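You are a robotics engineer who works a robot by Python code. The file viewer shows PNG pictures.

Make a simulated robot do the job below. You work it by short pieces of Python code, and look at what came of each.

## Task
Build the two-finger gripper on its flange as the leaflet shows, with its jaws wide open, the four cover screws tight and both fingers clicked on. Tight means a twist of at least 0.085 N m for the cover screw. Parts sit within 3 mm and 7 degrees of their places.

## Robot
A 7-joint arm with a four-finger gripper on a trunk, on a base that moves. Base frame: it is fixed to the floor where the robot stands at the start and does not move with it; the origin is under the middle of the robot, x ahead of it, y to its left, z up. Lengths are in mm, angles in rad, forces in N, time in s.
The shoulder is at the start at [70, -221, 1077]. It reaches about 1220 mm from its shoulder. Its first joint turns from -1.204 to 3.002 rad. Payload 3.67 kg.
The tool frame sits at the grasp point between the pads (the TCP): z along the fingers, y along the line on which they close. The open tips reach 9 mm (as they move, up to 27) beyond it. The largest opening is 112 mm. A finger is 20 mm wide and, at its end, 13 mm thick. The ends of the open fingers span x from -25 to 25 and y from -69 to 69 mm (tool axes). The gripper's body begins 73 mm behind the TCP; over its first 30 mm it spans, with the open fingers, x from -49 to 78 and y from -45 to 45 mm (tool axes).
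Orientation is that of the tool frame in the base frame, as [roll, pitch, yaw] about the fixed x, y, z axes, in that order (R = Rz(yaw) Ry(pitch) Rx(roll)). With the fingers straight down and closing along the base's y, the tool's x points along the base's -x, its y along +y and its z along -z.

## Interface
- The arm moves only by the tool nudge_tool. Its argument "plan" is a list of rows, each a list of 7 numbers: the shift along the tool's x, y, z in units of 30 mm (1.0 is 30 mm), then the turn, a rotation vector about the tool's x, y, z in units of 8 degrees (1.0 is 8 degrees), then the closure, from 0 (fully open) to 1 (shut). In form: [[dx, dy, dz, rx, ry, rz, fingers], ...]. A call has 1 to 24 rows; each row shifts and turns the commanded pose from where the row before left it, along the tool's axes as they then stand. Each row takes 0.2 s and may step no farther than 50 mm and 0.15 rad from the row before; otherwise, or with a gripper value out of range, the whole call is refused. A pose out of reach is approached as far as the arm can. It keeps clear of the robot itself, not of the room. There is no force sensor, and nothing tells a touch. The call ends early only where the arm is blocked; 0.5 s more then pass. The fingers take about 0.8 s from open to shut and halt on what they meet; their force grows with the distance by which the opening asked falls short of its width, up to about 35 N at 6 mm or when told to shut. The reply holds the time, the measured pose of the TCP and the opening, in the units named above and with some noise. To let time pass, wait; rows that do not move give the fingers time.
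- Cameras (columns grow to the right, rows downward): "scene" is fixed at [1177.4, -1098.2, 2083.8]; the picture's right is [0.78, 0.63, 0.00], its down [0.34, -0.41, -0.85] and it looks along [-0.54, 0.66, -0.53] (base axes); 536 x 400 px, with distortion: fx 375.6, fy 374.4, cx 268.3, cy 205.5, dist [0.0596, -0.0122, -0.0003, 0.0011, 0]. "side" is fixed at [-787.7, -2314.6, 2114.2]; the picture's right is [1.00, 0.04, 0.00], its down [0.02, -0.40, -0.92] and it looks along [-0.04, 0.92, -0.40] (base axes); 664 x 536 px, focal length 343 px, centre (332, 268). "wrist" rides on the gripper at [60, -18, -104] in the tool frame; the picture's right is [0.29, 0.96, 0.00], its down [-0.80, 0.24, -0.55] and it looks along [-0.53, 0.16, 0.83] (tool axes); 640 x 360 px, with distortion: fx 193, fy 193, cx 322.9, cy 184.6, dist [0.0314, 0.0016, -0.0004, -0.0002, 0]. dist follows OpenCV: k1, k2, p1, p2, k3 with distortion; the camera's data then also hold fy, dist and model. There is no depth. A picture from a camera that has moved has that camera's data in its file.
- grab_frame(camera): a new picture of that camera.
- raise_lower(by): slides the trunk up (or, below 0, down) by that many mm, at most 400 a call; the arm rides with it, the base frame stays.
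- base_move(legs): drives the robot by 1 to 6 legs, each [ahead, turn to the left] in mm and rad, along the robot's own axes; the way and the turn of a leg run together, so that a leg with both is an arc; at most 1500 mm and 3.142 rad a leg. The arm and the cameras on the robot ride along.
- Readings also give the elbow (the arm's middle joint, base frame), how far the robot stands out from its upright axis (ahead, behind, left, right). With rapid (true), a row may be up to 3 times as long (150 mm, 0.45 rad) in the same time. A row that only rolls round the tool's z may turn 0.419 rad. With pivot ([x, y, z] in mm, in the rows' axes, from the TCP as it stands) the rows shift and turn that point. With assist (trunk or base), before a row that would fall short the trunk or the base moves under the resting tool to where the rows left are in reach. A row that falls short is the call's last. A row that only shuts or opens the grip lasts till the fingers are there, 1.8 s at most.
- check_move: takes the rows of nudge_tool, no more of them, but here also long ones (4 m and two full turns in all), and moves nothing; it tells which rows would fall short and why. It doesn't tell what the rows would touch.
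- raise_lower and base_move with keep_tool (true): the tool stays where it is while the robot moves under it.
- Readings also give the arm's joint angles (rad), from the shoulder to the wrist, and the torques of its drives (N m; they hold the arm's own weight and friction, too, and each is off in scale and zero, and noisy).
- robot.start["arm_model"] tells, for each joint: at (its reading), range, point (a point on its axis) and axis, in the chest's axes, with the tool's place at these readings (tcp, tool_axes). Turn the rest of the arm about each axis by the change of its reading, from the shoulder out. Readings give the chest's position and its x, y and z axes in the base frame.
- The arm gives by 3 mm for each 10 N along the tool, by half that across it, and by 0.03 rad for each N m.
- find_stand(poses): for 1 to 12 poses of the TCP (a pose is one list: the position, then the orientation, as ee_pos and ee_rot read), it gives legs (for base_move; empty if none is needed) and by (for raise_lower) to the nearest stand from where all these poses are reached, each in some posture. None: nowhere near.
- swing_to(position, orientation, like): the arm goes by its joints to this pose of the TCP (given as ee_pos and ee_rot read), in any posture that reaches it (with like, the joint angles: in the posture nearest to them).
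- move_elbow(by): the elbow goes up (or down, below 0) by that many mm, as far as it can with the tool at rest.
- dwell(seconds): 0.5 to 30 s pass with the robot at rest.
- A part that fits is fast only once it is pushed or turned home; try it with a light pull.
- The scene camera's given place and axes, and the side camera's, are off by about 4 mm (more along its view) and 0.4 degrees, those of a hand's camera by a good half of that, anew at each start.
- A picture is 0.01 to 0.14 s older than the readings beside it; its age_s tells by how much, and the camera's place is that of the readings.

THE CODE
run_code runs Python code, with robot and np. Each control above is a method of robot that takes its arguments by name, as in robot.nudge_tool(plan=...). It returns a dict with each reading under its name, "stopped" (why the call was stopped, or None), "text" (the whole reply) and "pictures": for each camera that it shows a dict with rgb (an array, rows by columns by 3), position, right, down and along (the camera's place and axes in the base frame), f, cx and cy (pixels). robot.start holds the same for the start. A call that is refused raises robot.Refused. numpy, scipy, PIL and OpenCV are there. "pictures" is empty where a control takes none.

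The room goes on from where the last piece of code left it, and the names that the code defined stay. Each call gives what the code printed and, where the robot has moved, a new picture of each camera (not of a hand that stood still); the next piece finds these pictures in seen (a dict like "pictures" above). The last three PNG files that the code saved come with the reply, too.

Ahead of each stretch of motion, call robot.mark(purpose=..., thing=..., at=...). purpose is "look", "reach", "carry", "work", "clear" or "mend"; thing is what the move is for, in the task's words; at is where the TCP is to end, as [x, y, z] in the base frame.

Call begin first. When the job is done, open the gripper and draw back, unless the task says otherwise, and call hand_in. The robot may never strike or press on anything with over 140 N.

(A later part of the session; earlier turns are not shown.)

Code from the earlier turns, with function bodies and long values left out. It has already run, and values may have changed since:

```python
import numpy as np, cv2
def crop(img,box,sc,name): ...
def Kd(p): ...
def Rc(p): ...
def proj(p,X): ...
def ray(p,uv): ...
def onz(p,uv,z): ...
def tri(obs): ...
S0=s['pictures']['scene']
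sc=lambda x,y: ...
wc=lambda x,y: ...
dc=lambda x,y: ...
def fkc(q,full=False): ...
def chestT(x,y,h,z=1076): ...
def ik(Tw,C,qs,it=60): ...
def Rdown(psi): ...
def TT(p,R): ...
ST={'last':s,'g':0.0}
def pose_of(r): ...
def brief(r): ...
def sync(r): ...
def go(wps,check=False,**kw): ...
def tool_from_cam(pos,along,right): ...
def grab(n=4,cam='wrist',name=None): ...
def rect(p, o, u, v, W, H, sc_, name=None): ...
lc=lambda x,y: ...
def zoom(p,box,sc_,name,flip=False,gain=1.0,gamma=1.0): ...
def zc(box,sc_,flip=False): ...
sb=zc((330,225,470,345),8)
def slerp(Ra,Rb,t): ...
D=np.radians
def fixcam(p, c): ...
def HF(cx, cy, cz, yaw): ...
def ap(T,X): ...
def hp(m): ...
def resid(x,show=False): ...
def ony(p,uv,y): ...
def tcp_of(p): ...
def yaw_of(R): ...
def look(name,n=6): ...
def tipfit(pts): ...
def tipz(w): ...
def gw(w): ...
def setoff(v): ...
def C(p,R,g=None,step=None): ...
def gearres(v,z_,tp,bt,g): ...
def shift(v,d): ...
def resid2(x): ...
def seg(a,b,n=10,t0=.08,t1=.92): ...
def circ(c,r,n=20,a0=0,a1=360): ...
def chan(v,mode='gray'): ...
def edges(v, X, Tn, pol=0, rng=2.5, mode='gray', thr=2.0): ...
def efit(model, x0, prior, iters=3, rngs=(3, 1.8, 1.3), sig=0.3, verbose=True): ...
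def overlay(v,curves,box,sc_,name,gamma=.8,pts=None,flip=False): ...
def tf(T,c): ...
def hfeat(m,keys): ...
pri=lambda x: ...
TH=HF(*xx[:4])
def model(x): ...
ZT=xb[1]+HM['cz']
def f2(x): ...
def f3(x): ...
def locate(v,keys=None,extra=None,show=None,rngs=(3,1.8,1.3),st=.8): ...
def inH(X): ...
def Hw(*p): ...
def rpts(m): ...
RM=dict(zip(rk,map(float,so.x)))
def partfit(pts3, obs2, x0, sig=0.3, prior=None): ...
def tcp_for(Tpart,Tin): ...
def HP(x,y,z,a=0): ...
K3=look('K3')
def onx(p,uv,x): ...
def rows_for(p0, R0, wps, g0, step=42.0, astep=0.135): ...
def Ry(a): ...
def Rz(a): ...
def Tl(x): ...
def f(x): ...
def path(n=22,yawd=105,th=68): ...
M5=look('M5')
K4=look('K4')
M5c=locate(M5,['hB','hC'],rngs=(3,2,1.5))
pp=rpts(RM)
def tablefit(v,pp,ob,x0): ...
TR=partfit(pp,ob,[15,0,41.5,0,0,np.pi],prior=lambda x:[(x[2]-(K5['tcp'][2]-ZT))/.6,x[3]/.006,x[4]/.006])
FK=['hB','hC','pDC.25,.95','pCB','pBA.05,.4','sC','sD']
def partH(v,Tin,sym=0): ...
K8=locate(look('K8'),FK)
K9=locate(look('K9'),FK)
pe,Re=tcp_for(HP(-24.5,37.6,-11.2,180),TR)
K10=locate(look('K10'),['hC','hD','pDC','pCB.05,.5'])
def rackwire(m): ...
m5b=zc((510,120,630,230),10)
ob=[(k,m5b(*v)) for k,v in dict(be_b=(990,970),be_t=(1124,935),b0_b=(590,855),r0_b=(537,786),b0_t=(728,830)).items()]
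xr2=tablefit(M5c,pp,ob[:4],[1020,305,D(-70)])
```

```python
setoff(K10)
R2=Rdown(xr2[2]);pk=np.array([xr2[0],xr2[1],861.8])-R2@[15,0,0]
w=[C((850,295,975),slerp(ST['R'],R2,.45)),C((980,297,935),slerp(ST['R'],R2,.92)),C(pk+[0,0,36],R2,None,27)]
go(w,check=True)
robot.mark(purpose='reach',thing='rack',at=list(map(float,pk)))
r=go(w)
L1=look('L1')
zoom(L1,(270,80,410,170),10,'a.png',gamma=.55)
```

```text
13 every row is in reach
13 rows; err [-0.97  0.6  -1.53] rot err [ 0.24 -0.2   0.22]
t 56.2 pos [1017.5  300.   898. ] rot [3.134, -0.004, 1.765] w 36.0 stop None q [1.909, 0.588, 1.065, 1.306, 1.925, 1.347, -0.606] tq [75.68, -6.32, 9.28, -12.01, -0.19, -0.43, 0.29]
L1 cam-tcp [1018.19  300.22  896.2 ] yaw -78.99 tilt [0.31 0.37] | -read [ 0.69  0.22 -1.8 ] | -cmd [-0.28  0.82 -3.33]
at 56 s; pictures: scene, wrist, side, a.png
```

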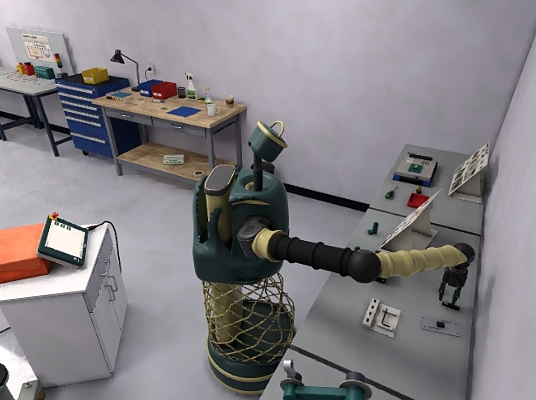

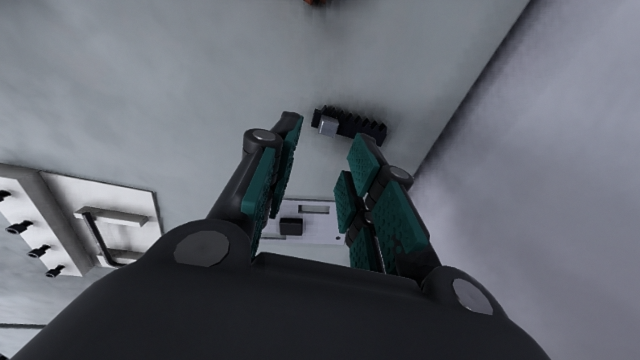

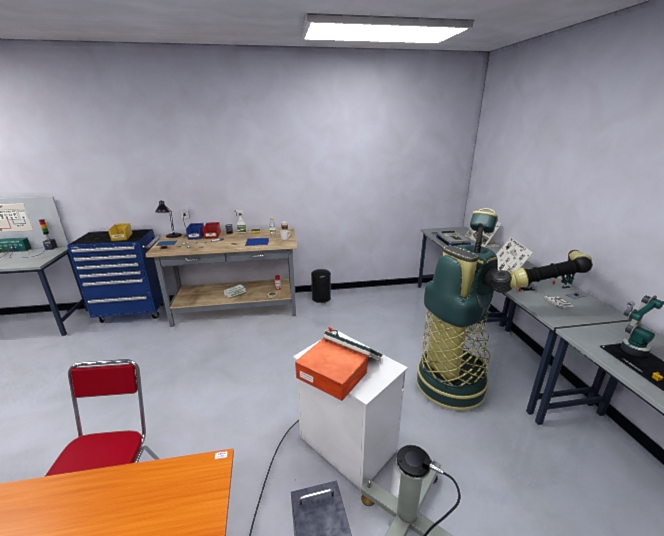

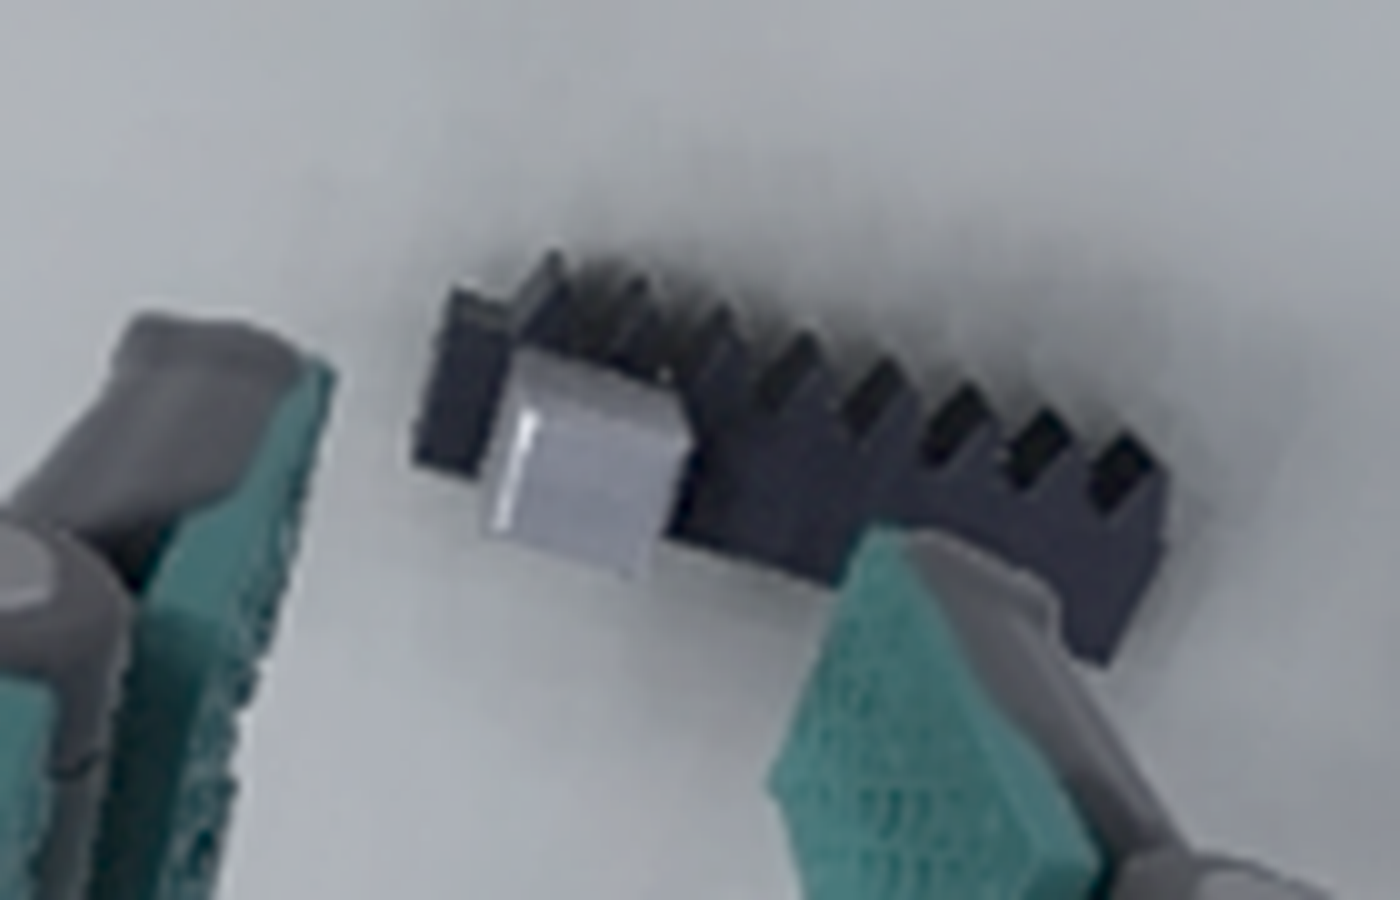

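```python
l1=zc((270,80,410,170),10)
ob=[(k,l1(*v)) for k,v in dict(tb7=(554,248),tb5=(724,303),tb4=(806,330),tb3=(888,355),tb2=(968,379),tb1=(1049,403),tb0=(1128,427),tt0=(1168,472),re_t=(1168,548),be_t=(1108,668),r0_b=(453,286),b0_t=(410,461),pmm=(518,346),pmp=(677,390)).items()]
xr2=tablefit(L1,pp,ob,xr2)
setoff(L1);ST['dp'][2]=2.4
R2=Rdown(xr2[2]);pk=np.array([xr2[0],xr2[1],862.0])-R2@[15,0,0]
r=go([C(pk+[0,0,14],R2,gw(22)),C(pk,R2),C(pk,R2,1.0),C(pk,R2,1.0)])
L2=look('L2')
robot.mark(purpose='carry',thing='rack',at=list(map(float,Hw(39.5,-37.4,30))))
r=go([C(pk+[0,0,12],R2)])
L3=look('L3')
zoom(L2,(290,100,420,180),8,'a.png',gamma=.5)
zoom(L3,(290,100,420,180),11,'b.png',gamma=.5)
```

```text
[1017.26  315.06] -79.10666445557602 [[-0.33 -0.08  0.14  0.24  0.41  0.37  0.42 -0.2   0.48  0.39 -0.68 -0.38 -0.35 -0.32]
 [-0.04  0.01  0.01  0.16  0.35  0.5   0.61 -0.24 -0.33 -0.14  0.24 -0.35 -0.49  0.09]]
4 rows; err [ 0.23  0.38 -0.6 ] rot err [ 0.26 -0.17  0.16]
t 57.7 pos [1020.6  299.9  863.8] rot [3.141, 0.001, 1.762] w 14.2 stop None q [1.873, 0.583, 1.054, 1.3, 1.915, 1.318, -0.607] tq [73.33, -7.52, 9.95, -11.65, 0.01, -0.26, 0.08]
L2 cam-tcp [1018.45  299.91  862.94] yaw -78.97 tilt [-0.16 -0.02] | -read [-2.15  0.01 -0.86] | -cmd [-1.92  0.4  -1.46]
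1 rows; err [-1.87 -1.32  0.9 ] rot err [ 0.23 -0.05  0.16]
t 58.4 pos [1018.5  298.2  877.3] rot [-3.14, 0.001, 1.762] w 14.2 stop None q [1.887, 0.585, 1.058, 1.3, 1.922, 1.333, -0.609] tq [76.3, -5.61, 9.39, -11.55, -0.26, -0.32, 0.26]
L3 cam-tcp [1018.93  299.88  877.15] yaw -79.02 tilt [-0.26 -0.08] | -read [ 0.43  1.68 -0.15] | -cmd [-1.45  0.37  0.75]
at 58 s; pictures: scene, wrist, side, a.png, b.png
```

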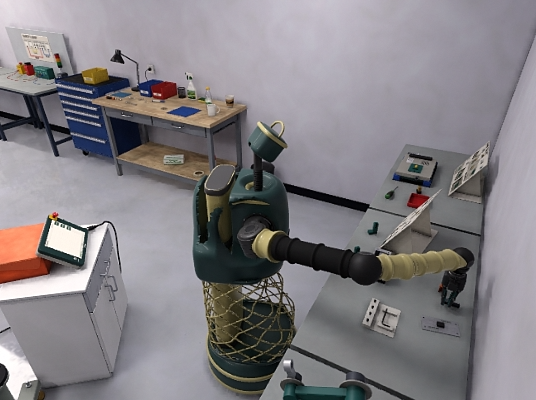

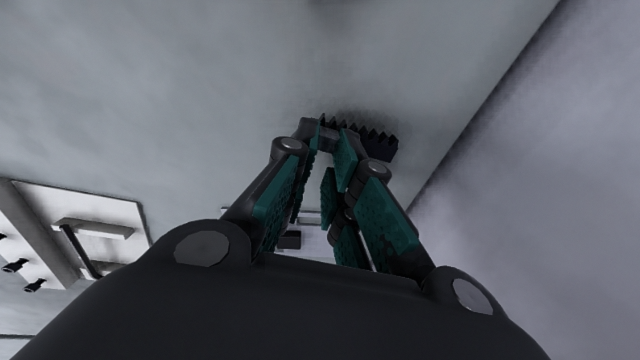

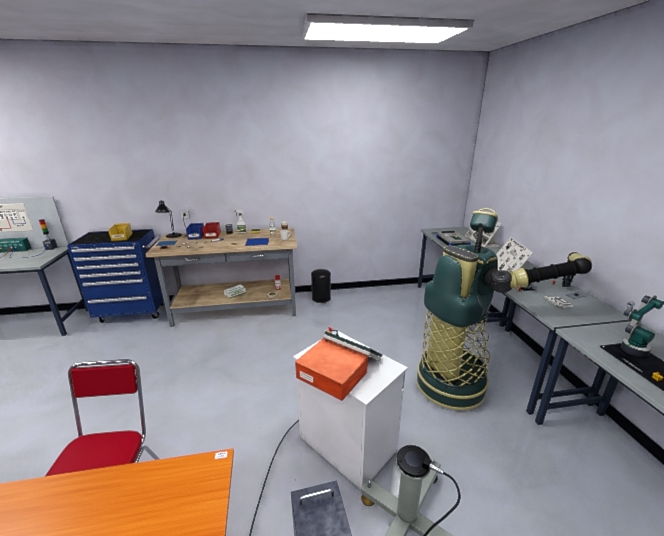

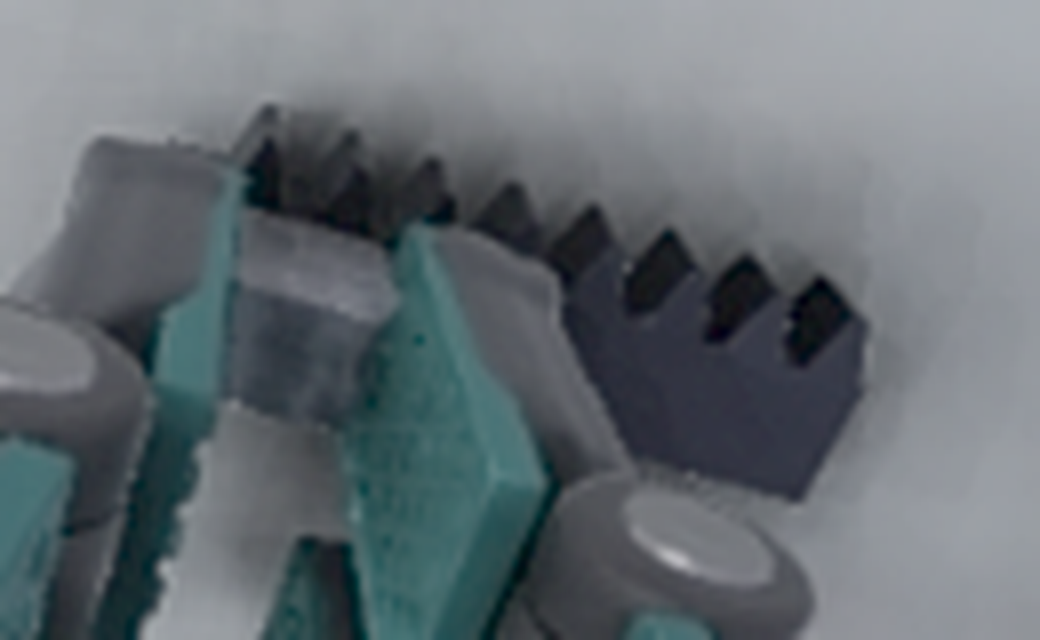

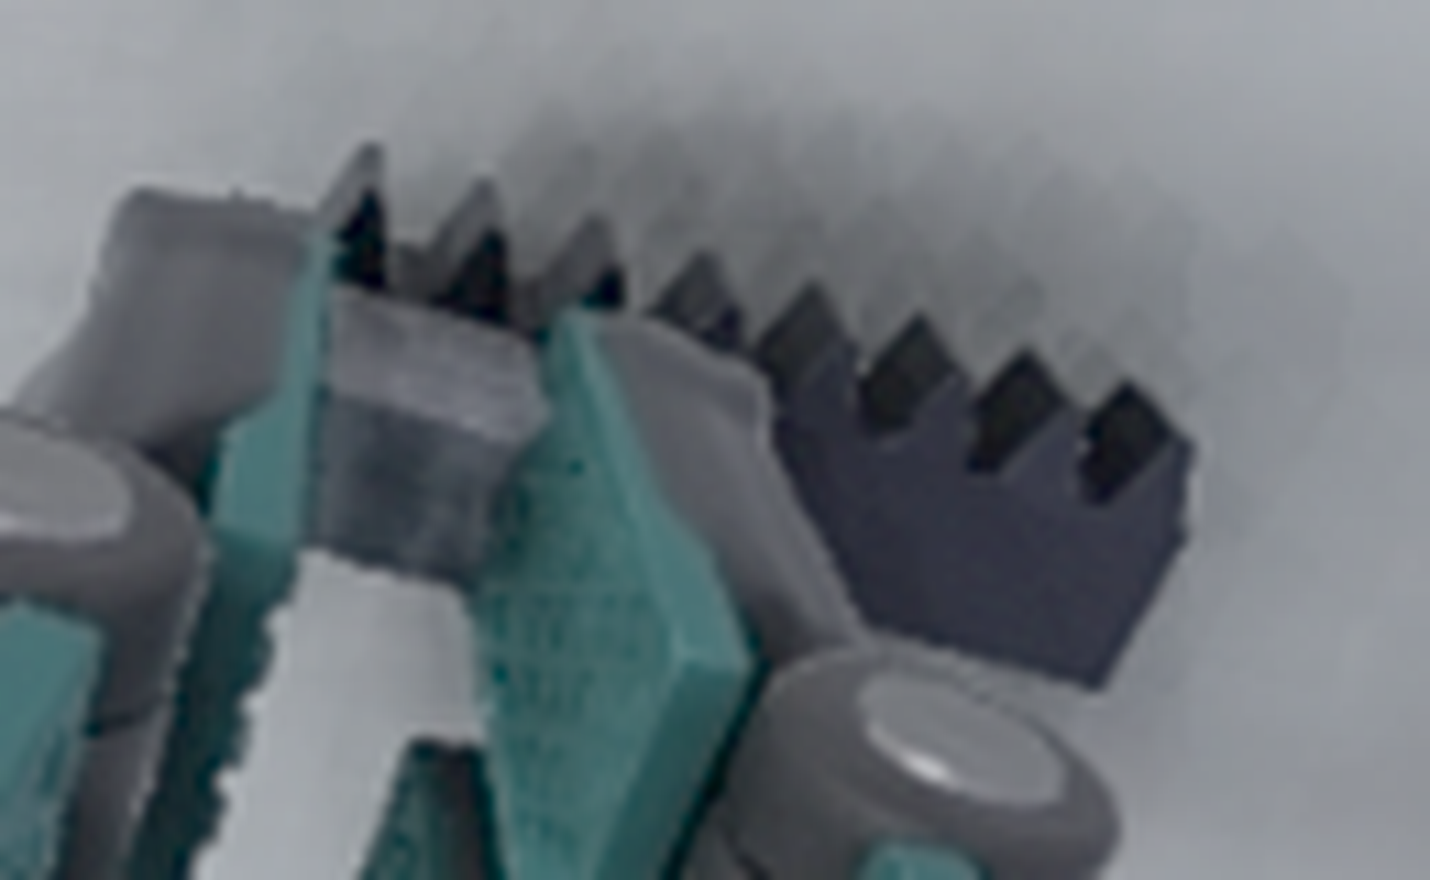

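```python
l3=zc((290,100,420,180),11)
ob=[(k,l3(*v)) for k,v in dict(tb7=(372,139),tb6=(485,175),tb5=(598,211),tb4=(707,248),tb3=(815,281),tb2=(922,312),tb1=(1027,346),tb0=(1129,377),tt0=(1195,445),re_t=(1190,535),be_t=(1104,694),pmm=(334,285),pmp=(533,342)).items()]
TR2=partfit(pp,ob,[15,0,42,0,0,0],prior=lambda x:[(x[2]-(L2['tcp'][2]-ZT))/.6,x[3]/.006,x[4]/.006])
ST['dp']=np.array([1.6,-.1,1.2]);ST['dR']=np.eye(3)
p1,Rk=tcp_for(HP(24.4,-37,9),TR2);print(p1,yaw_of(Rk))
r=go([C(pk+[-4,0,45],R2,None,18),C((930,292,960),slerp(R2,Rk,.35),None,30),C((810,286,980),slerp(R2,Rk,.9),None,32),C(p1+[14,0,7],Rk,None,28),C(p1,Rk)])
L4=look('L4')
zoom(L4,(270,10,510,190),6,'a.png',gamma=.7)
```

```text
in tool [15.17 -0.23 42.64] [0.68 0.37 0.28] max res 3.6626533559871177 [0.13 0.12 0.39]
[745.31 283.27 969.22] 11.731981159635929
17 rows; err [-1.51  0.13 -0.92] rot err [ 0.25  0.14 -0.01]
t 62.2 pos [745.4 283.3 969.5] rot [3.125, 0.005, -2.937] w 14.2 stop None q [2.021, 0.728, 1.251, 1.967, 1.869, 1.422, -1.632] tq [60.86, -6.69, 10.87, -10.41, -0.06, -0.24, 0.11]
L4 cam-tcp [743.45 282.95 969.57] yaw 11.74 tilt [-0.02  0.73] | -read [-1.95 -0.35  0.07] | -cmd [-3.46 -0.21 -0.85]
at 62 s; pictures: scene, wrist, side, a.png
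```

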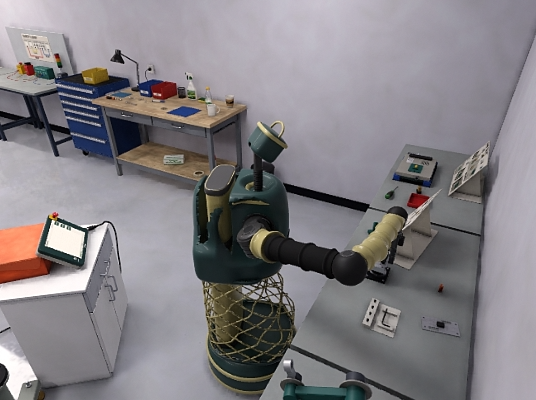

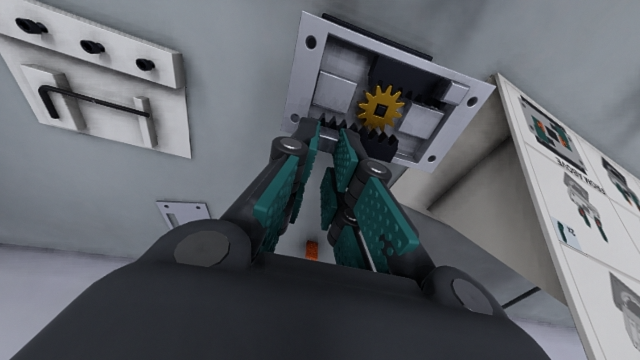

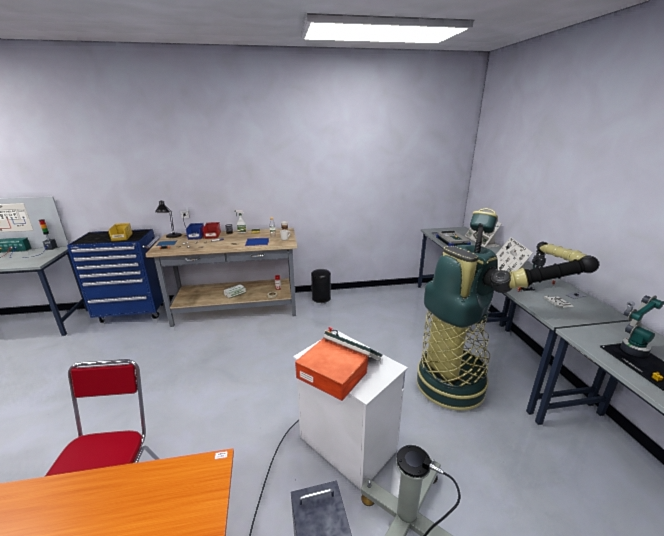

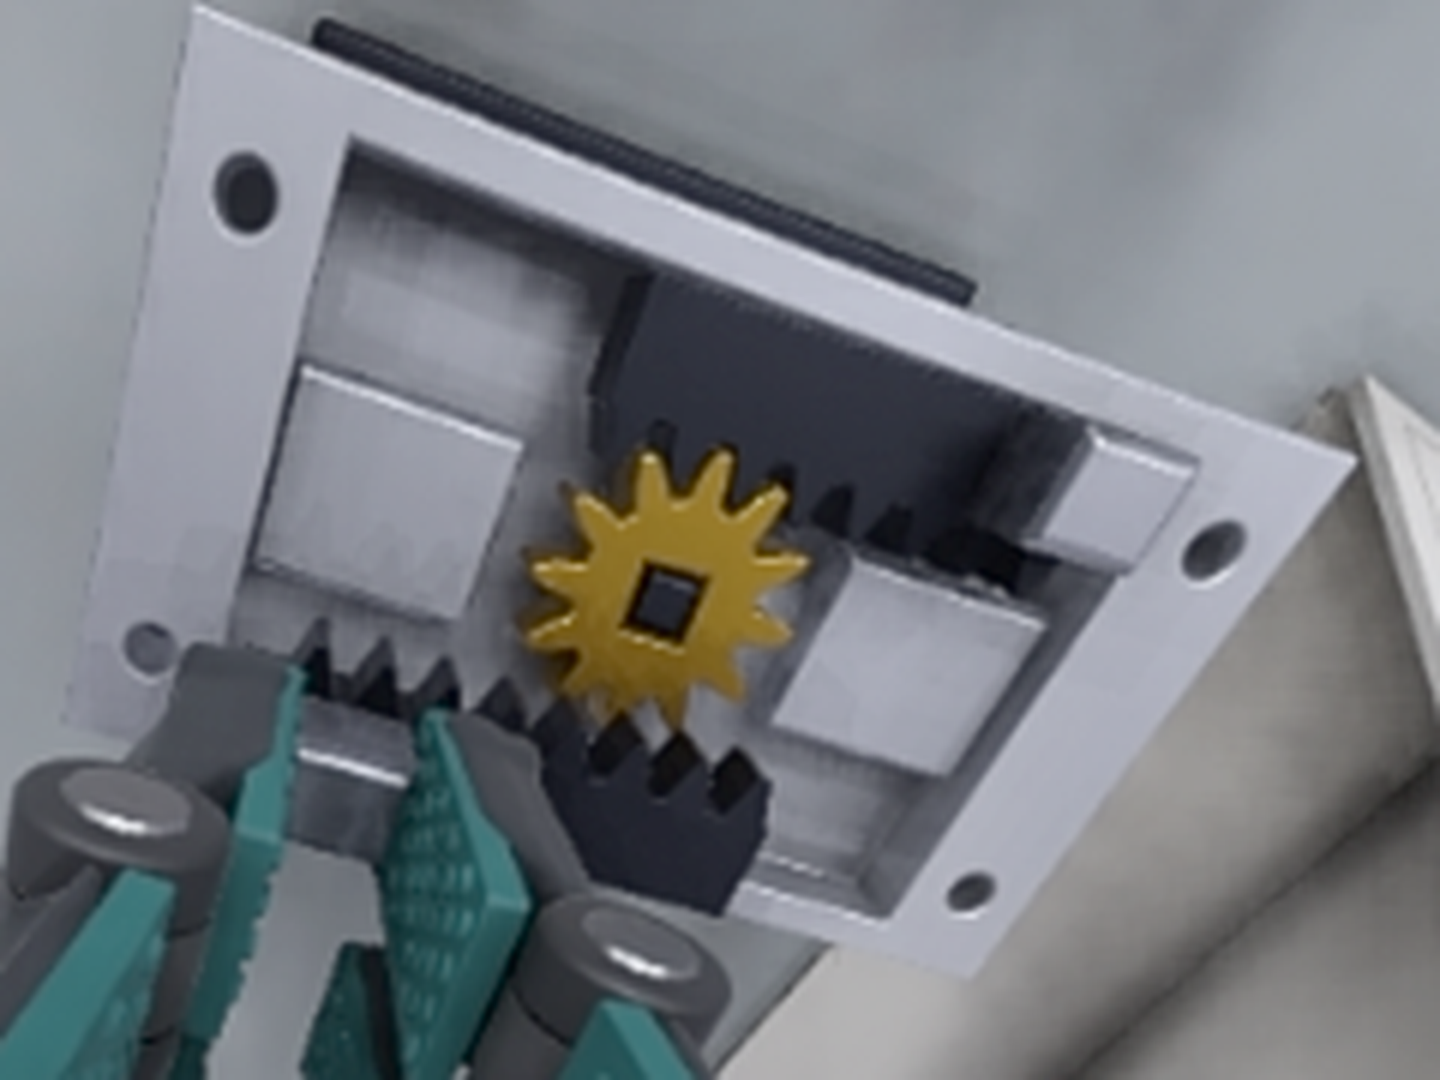

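```python
FK2=['hA','hC','hD','pDC','pAD','pCB.05,.8']
L4=locate(L4,FK2)
TR2=partfit(pp,ob,[15,0,42,0,0,0],prior=lambda x:[(x[2]-(L2['tcp'][2]-ZT))/.5,x[3]/.001,x[4]/.001])
partH(L4,TR2)
def gearfeat(g):
    cx,cy,z,a=g;out=[]
    for i in (0,1,2,3,4,8,9,10,11):
        an=a+np.pi-i*np.pi/6;e=np.array([np.cos(an),np.sin(an),0]);t=np.array([-e[1],e[0],0]);c=np.array([cx,cy,z])
        out.append(seg(c+e*13-t*1.75,c+e*16.8-t*.7,4));out.append(seg(c+e*16.8+t*.7,c+e*13+t*1.75,4))
    return out
def gearpose(v):
    x,sd,M=efit(lambda x:[(v,*tf(TH,c),-1,'rb') for c in gearfeat([x[0],x[1],-.3,x[2]])],[0,0,0],lambda x:[],rngs=(1.5,1.5,1.2),verbose=False)
    print('gear',x[:2],np.degrees(x[2]));return x
gx=gearpose(L4);gearpose(K10);gearpose(locate(K3,['hA','hC','hD','pDC','pAD','pCB.05,.8']))
overlay(L4,[ap(TH,c[0]) for c in gearfeat([gx[0],gx[1],-.3,gx[2]])]+[ap(HP(-24.5,36.6,-11.3,180),rackwire(RM))],(345,45,480,150),11,'a.png',gamma=.6)
```

```text
per feature mean px [(0.09, 20), (-0.23, 20), (-0.13, 20), (-0.24, 10), (0.08, 8), (-0.04, 10)]
corr [ 0.51  0.8  -0.2 ] [ 0.08 -0.14 -0.01] tcp [744.22 283.9  969.55] yaw 11.73 tilt [0.12 0.81] tcp-cmd [-2.69  0.73 -0.87]
in tool [15.04 -0.15 43.03] [0.03 0.01 0.13] max res 4.016793504775933 [0.12 0.11 0.3 ]
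part in housing [ 23.53 -36.01   8.97] rpy [ 0.74 -0.27  0.15]
gear [-0.02 -0.35] 2.58934111791827
gear [-0.47 -0.17] 2.9182258212138774
per feature mean px [(0.17, 20), (-0.29, 20), (-0.11, 20), (-0.07, 10), (0.05, 10), (-0.01, 10)]
corr [-1.46  0.71 -0.99] [ 0.05  0.   -0.05] tcp [744.97 284.77 971.28] yaw 11.68 tilt [-0.05 -0.17] tcp-cmd [-3.35  0.88 -0.42]
gear [ 0.05 -0.17] -0.5421210361340691
at 62 s; pictures: a.png
```

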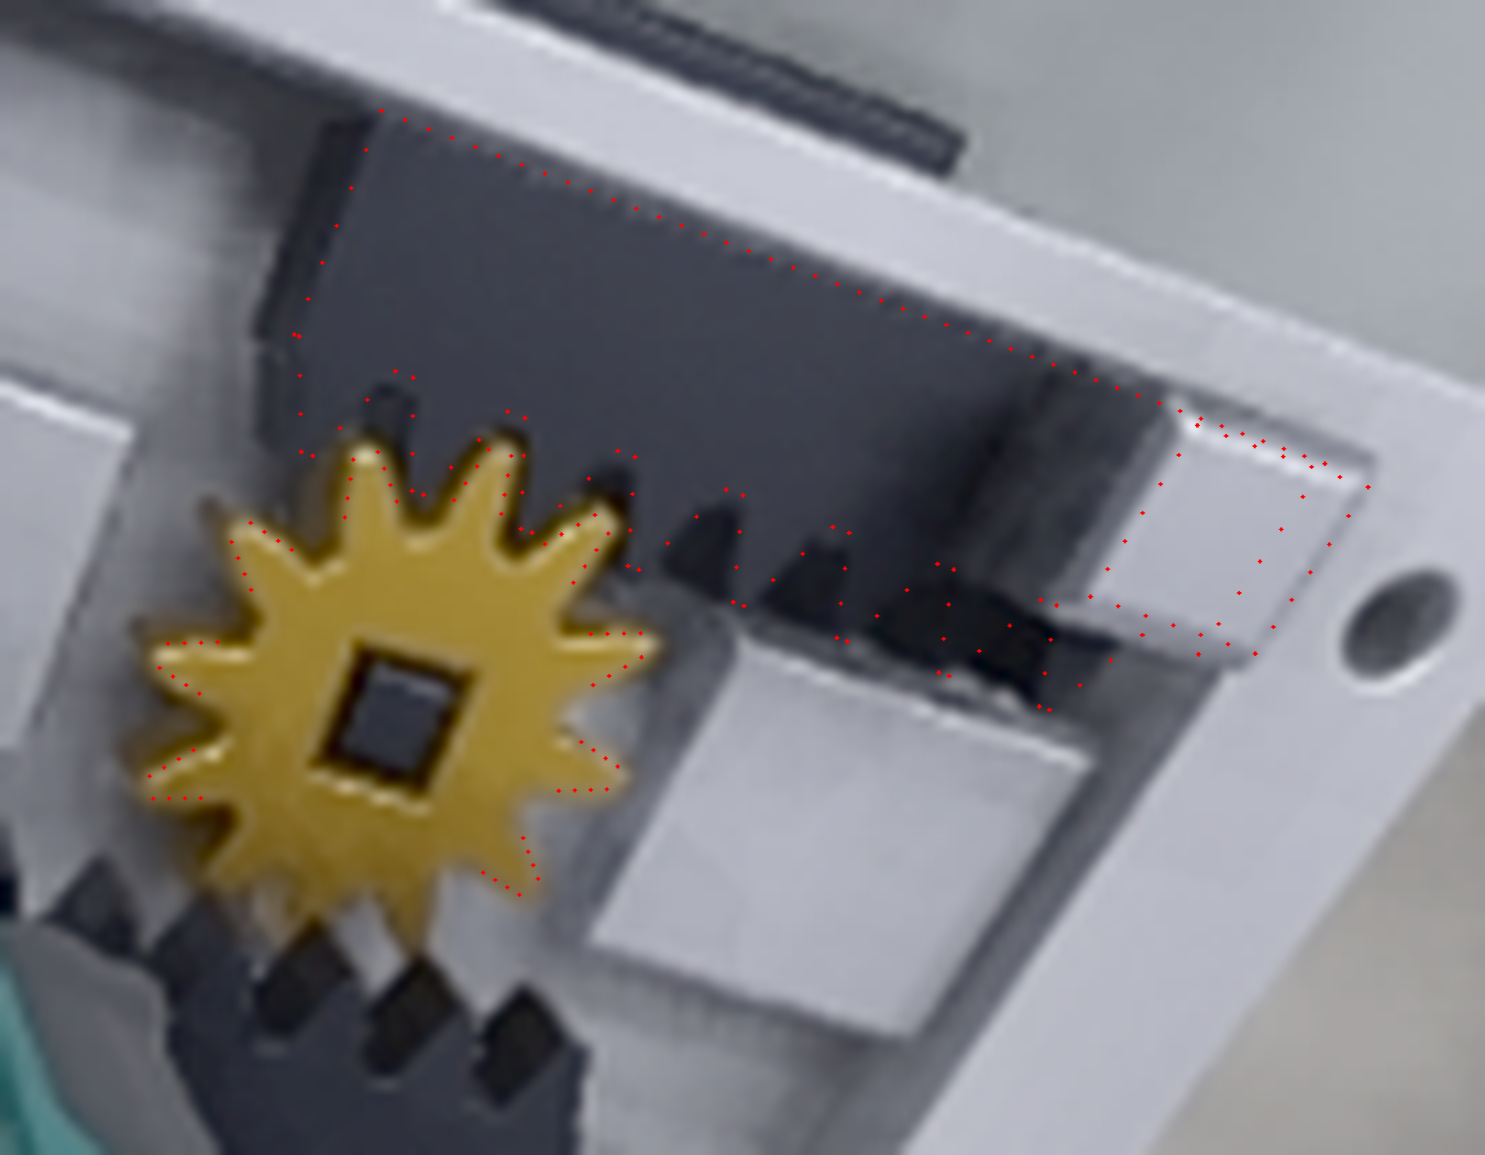

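```python
setoff(L4)
r=go([C(*tcp_for(HP(24.5,-37.25,2.0),TR2))])
L5=locate(look('L5'),FK2);partH(L5,TR2)
zoom(L5,(300,70,440,170),10,'a.png',gamma=.6)
```

```text
1 rows; err [-1.3   0.51 -0.58] rot err [0.19 0.14 0.14]
t 62.8 pos [746.9 283.2 962.8] rot [3.139, 0.0, -2.937] w 14.2 stop None q [2.014, 0.723, 1.243, 1.96, 1.868, 1.424, -1.635] tq [61.49, -6.95, 10.21, -9.34, -0.12, -0.42, 0.1]
L5 cam-tcp [746.8  283.69 963.33] yaw 11.64 tilt [-0.07  0.19] | -read [-0.1   0.49  0.53] | -cmd [-1.4   0.99 -0.05]
per feature mean px [(0.09, 20), (-0.35, 20), (-0.18, 20), (-0.19, 10), (0.09, 8), (-0.03, 10)]
corr [-0.29 -0.75 -0.62] [-0.02 -0.08  0.06] tcp [746.62 282.95 962.77] yaw 11.7 tilt [0.   0.17] tcp-cmd [-1.58  0.26 -0.61]
part in housing [ 25.51 -37.86   2.25] rpy [ 0.14 -0.02  0.12]
at 63 s; pictures: scene, wrist, side, a.png
```

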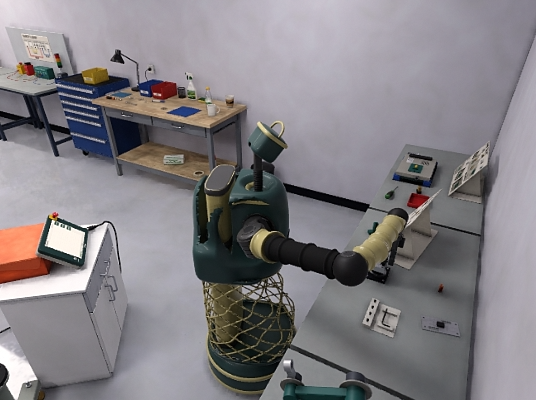

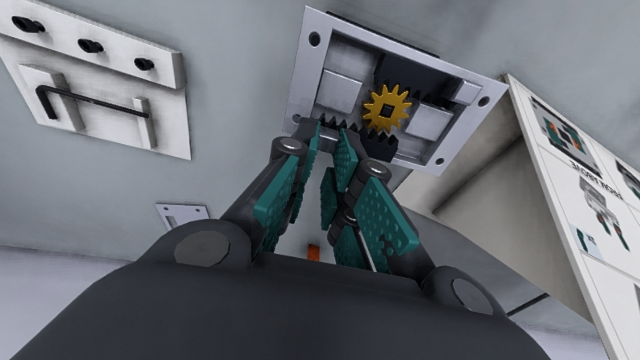

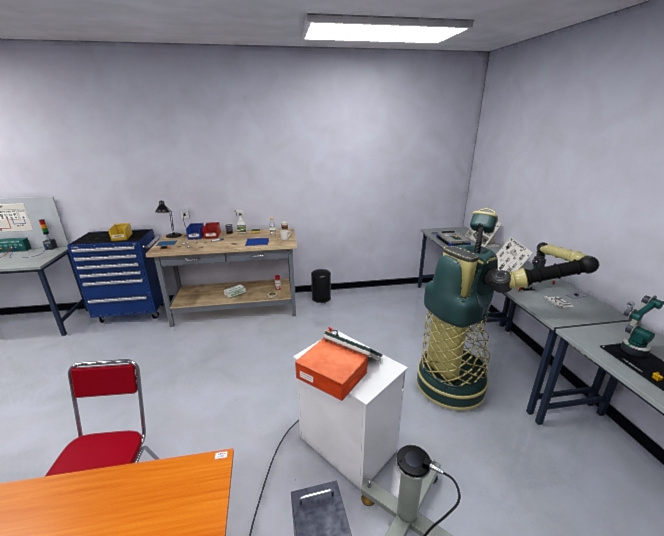

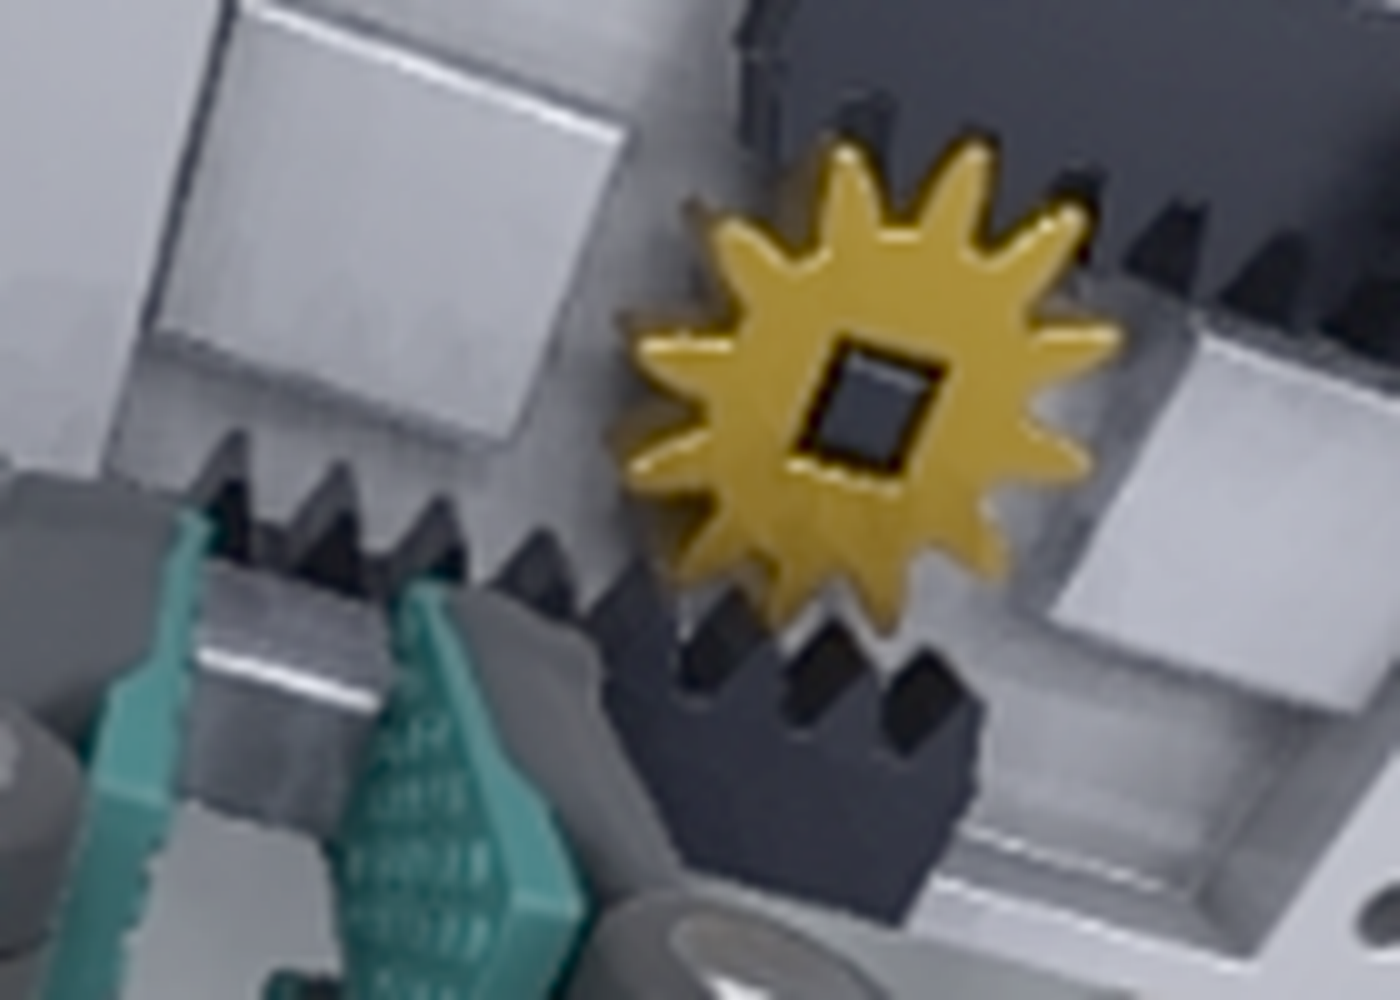

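```python
setoff(L5)
r=go([C(*tcp_for(HP(24.4,-37.3,1.5),TR2)),C(*tcp_for(HP(24.4,-37.3,-4),TR2),None,3)])
L6=locate(look('L6'),FK2);partH(L6,TR2)
zoom(L6,(300,70,440,170),8,'a.png',gamma=.6)
```

```text
3 rows; err [-0.21  0.1  -0.42] rot err [0.35 0.03 0.25]
t 63.7 pos [746.8 283.2 956.7] rot [3.139, 0.002, -2.937] w 14.2 stop None q [2.009, 0.723, 1.237, 1.967, 1.859, 1.415, -1.63] tq [61.1, -7.13, 10.96, -9.85, 0.07, -0.31, 0.04]
L6 cam-tcp [745.35 282.51 956.78] yaw 11.77 tilt [-0.06  0.08] | -read [-1.45 -0.69  0.08] | -cmd [-1.66 -0.59 -0.34]
per feature mean px [(0.12, 20), (-0.34, 20), (-0.16, 20), (-0.23, 10), (0.04, 8), (-0.03, 9)]
corr [-0.6   0.7  -0.66] [ 0.07 -0.09 -0.05] tcp [744.95 283.29 956.25] yaw 11.72 tilt [0.03 0.15] tcp-cmd [-2.06  0.19 -0.87]
part in housing [ 23.96 -37.22  -4.27] rpy [ 0.12 -0.05  0.13]
at 64 s; pictures: scene, wrist, side, a.png
```

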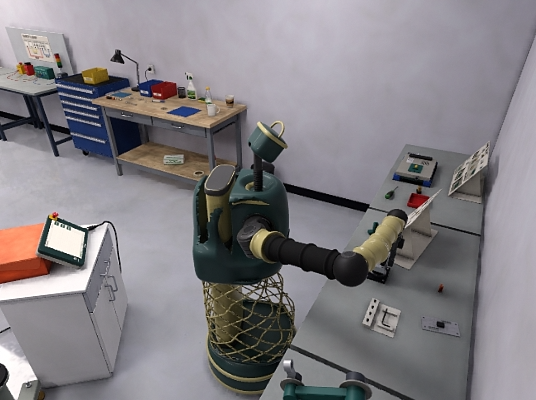

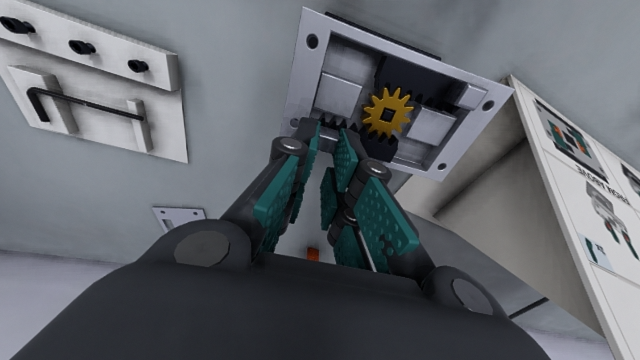

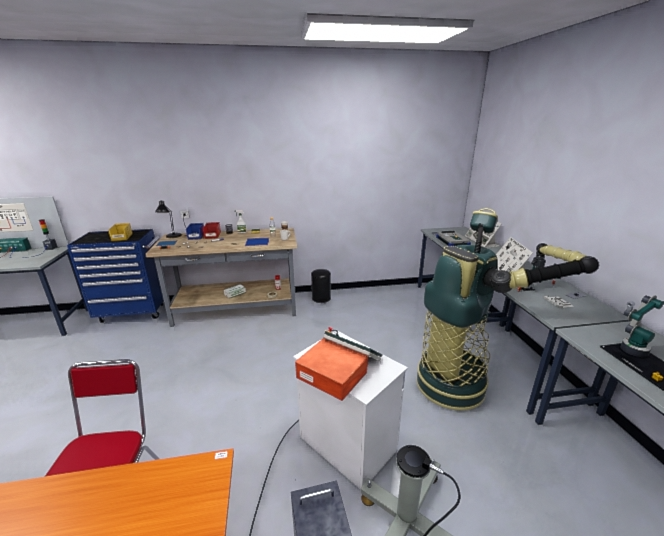

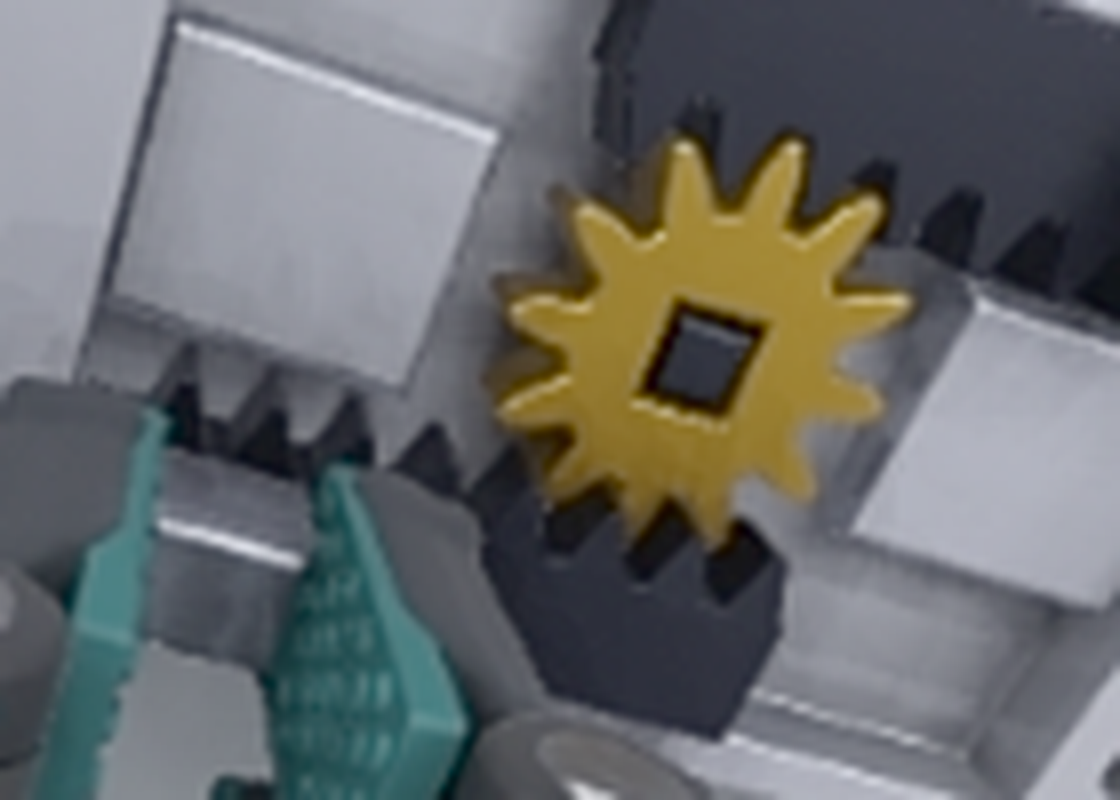

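```python
setoff(L6)
pe,Re=tcp_for(HP(24.4,-37.7,-10.8),TR2)
r=go([C(pe,Re,None,3.5),C(pe,Re)])
robot.mark(purpose='clear',thing='rack',at=list(map(float,pe+[14,10,42])))
r=go([C(pe,Re,gw(26)),C(pe+[0,0,22],Re),C(pe+[14,10,42],Rdown(D(3)),gw(40))])
L7=locate(look('L7'),['hA','hB','hC','hD','pDC.3,.9','pAD.05,.5'])
gx=gearpose(L7)
overlay(L7,[ap(HP(-24.3,36.8,-11.3,180),rackwire(RM)),ap(HP(24.3,-37.5,-11.3),rackwire(RM))],(260,0,470,150),7,'a.png',gamma=.6)
zoom(K4,(510,195,640,265),11,'b.png',gamma=.7)
zoom(L1,(250,190,360,255),11,'c.png',gamma=.7)
```

```text
3 rows; err [-2.36 -0.67 -0.68] rot err [ 0.03 -0.14 -0.13]
t 64.5 pos [745.2 282.1 949.9] rot [-3.136, 0.003, -2.946] w 14.2 stop None q [2.004, 0.719, 1.23, 1.969, 1.848, 1.412, -1.616] tq [60.37, -7.39, 10.14, -9.32, 0.02, -0.25, 0.16]
4 rows; err [-2.16  0.13 -1.28] rot err [ 0.26 -0.15 -0.08]
t 66.0 pos [759.4 292.9 991.3] rot [-3.14, 0.004, -3.095] w 40.4 stop None q [2.051, 0.7, 1.241, 1.908, 1.908, 1.45, -1.513] tq [59.78, -8.02, 10.11, -10.47, -0.17, -0.29, 0.2]
L7 cam-tcp [758.82 291.71 990.79] yaw 2.63 tilt [ 0.17 -0.24] | -read [-0.58 -1.19 -0.51] | -cmd [-2.74 -1.07 -1.78]
per feature mean px [(0.0, 20), (-0.07, 20), (-0.26, 20), (-0.3, 20), (-0.11, 10), (0.11, 10)]
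corr [-0.26  0.36 -0.08] [ 0.08 -0.04  0.01] tcp [758.63 292.22 990.78] yaw 2.64 tilt [ 0.21 -0.16] tcp-cmd [-2.93 -0.56 -1.8 ]
gear [-0.08 -0.31] 2.170293819778188
at 66 s; pictures: scene, wrist, side, a.png, b.png, c.png
```

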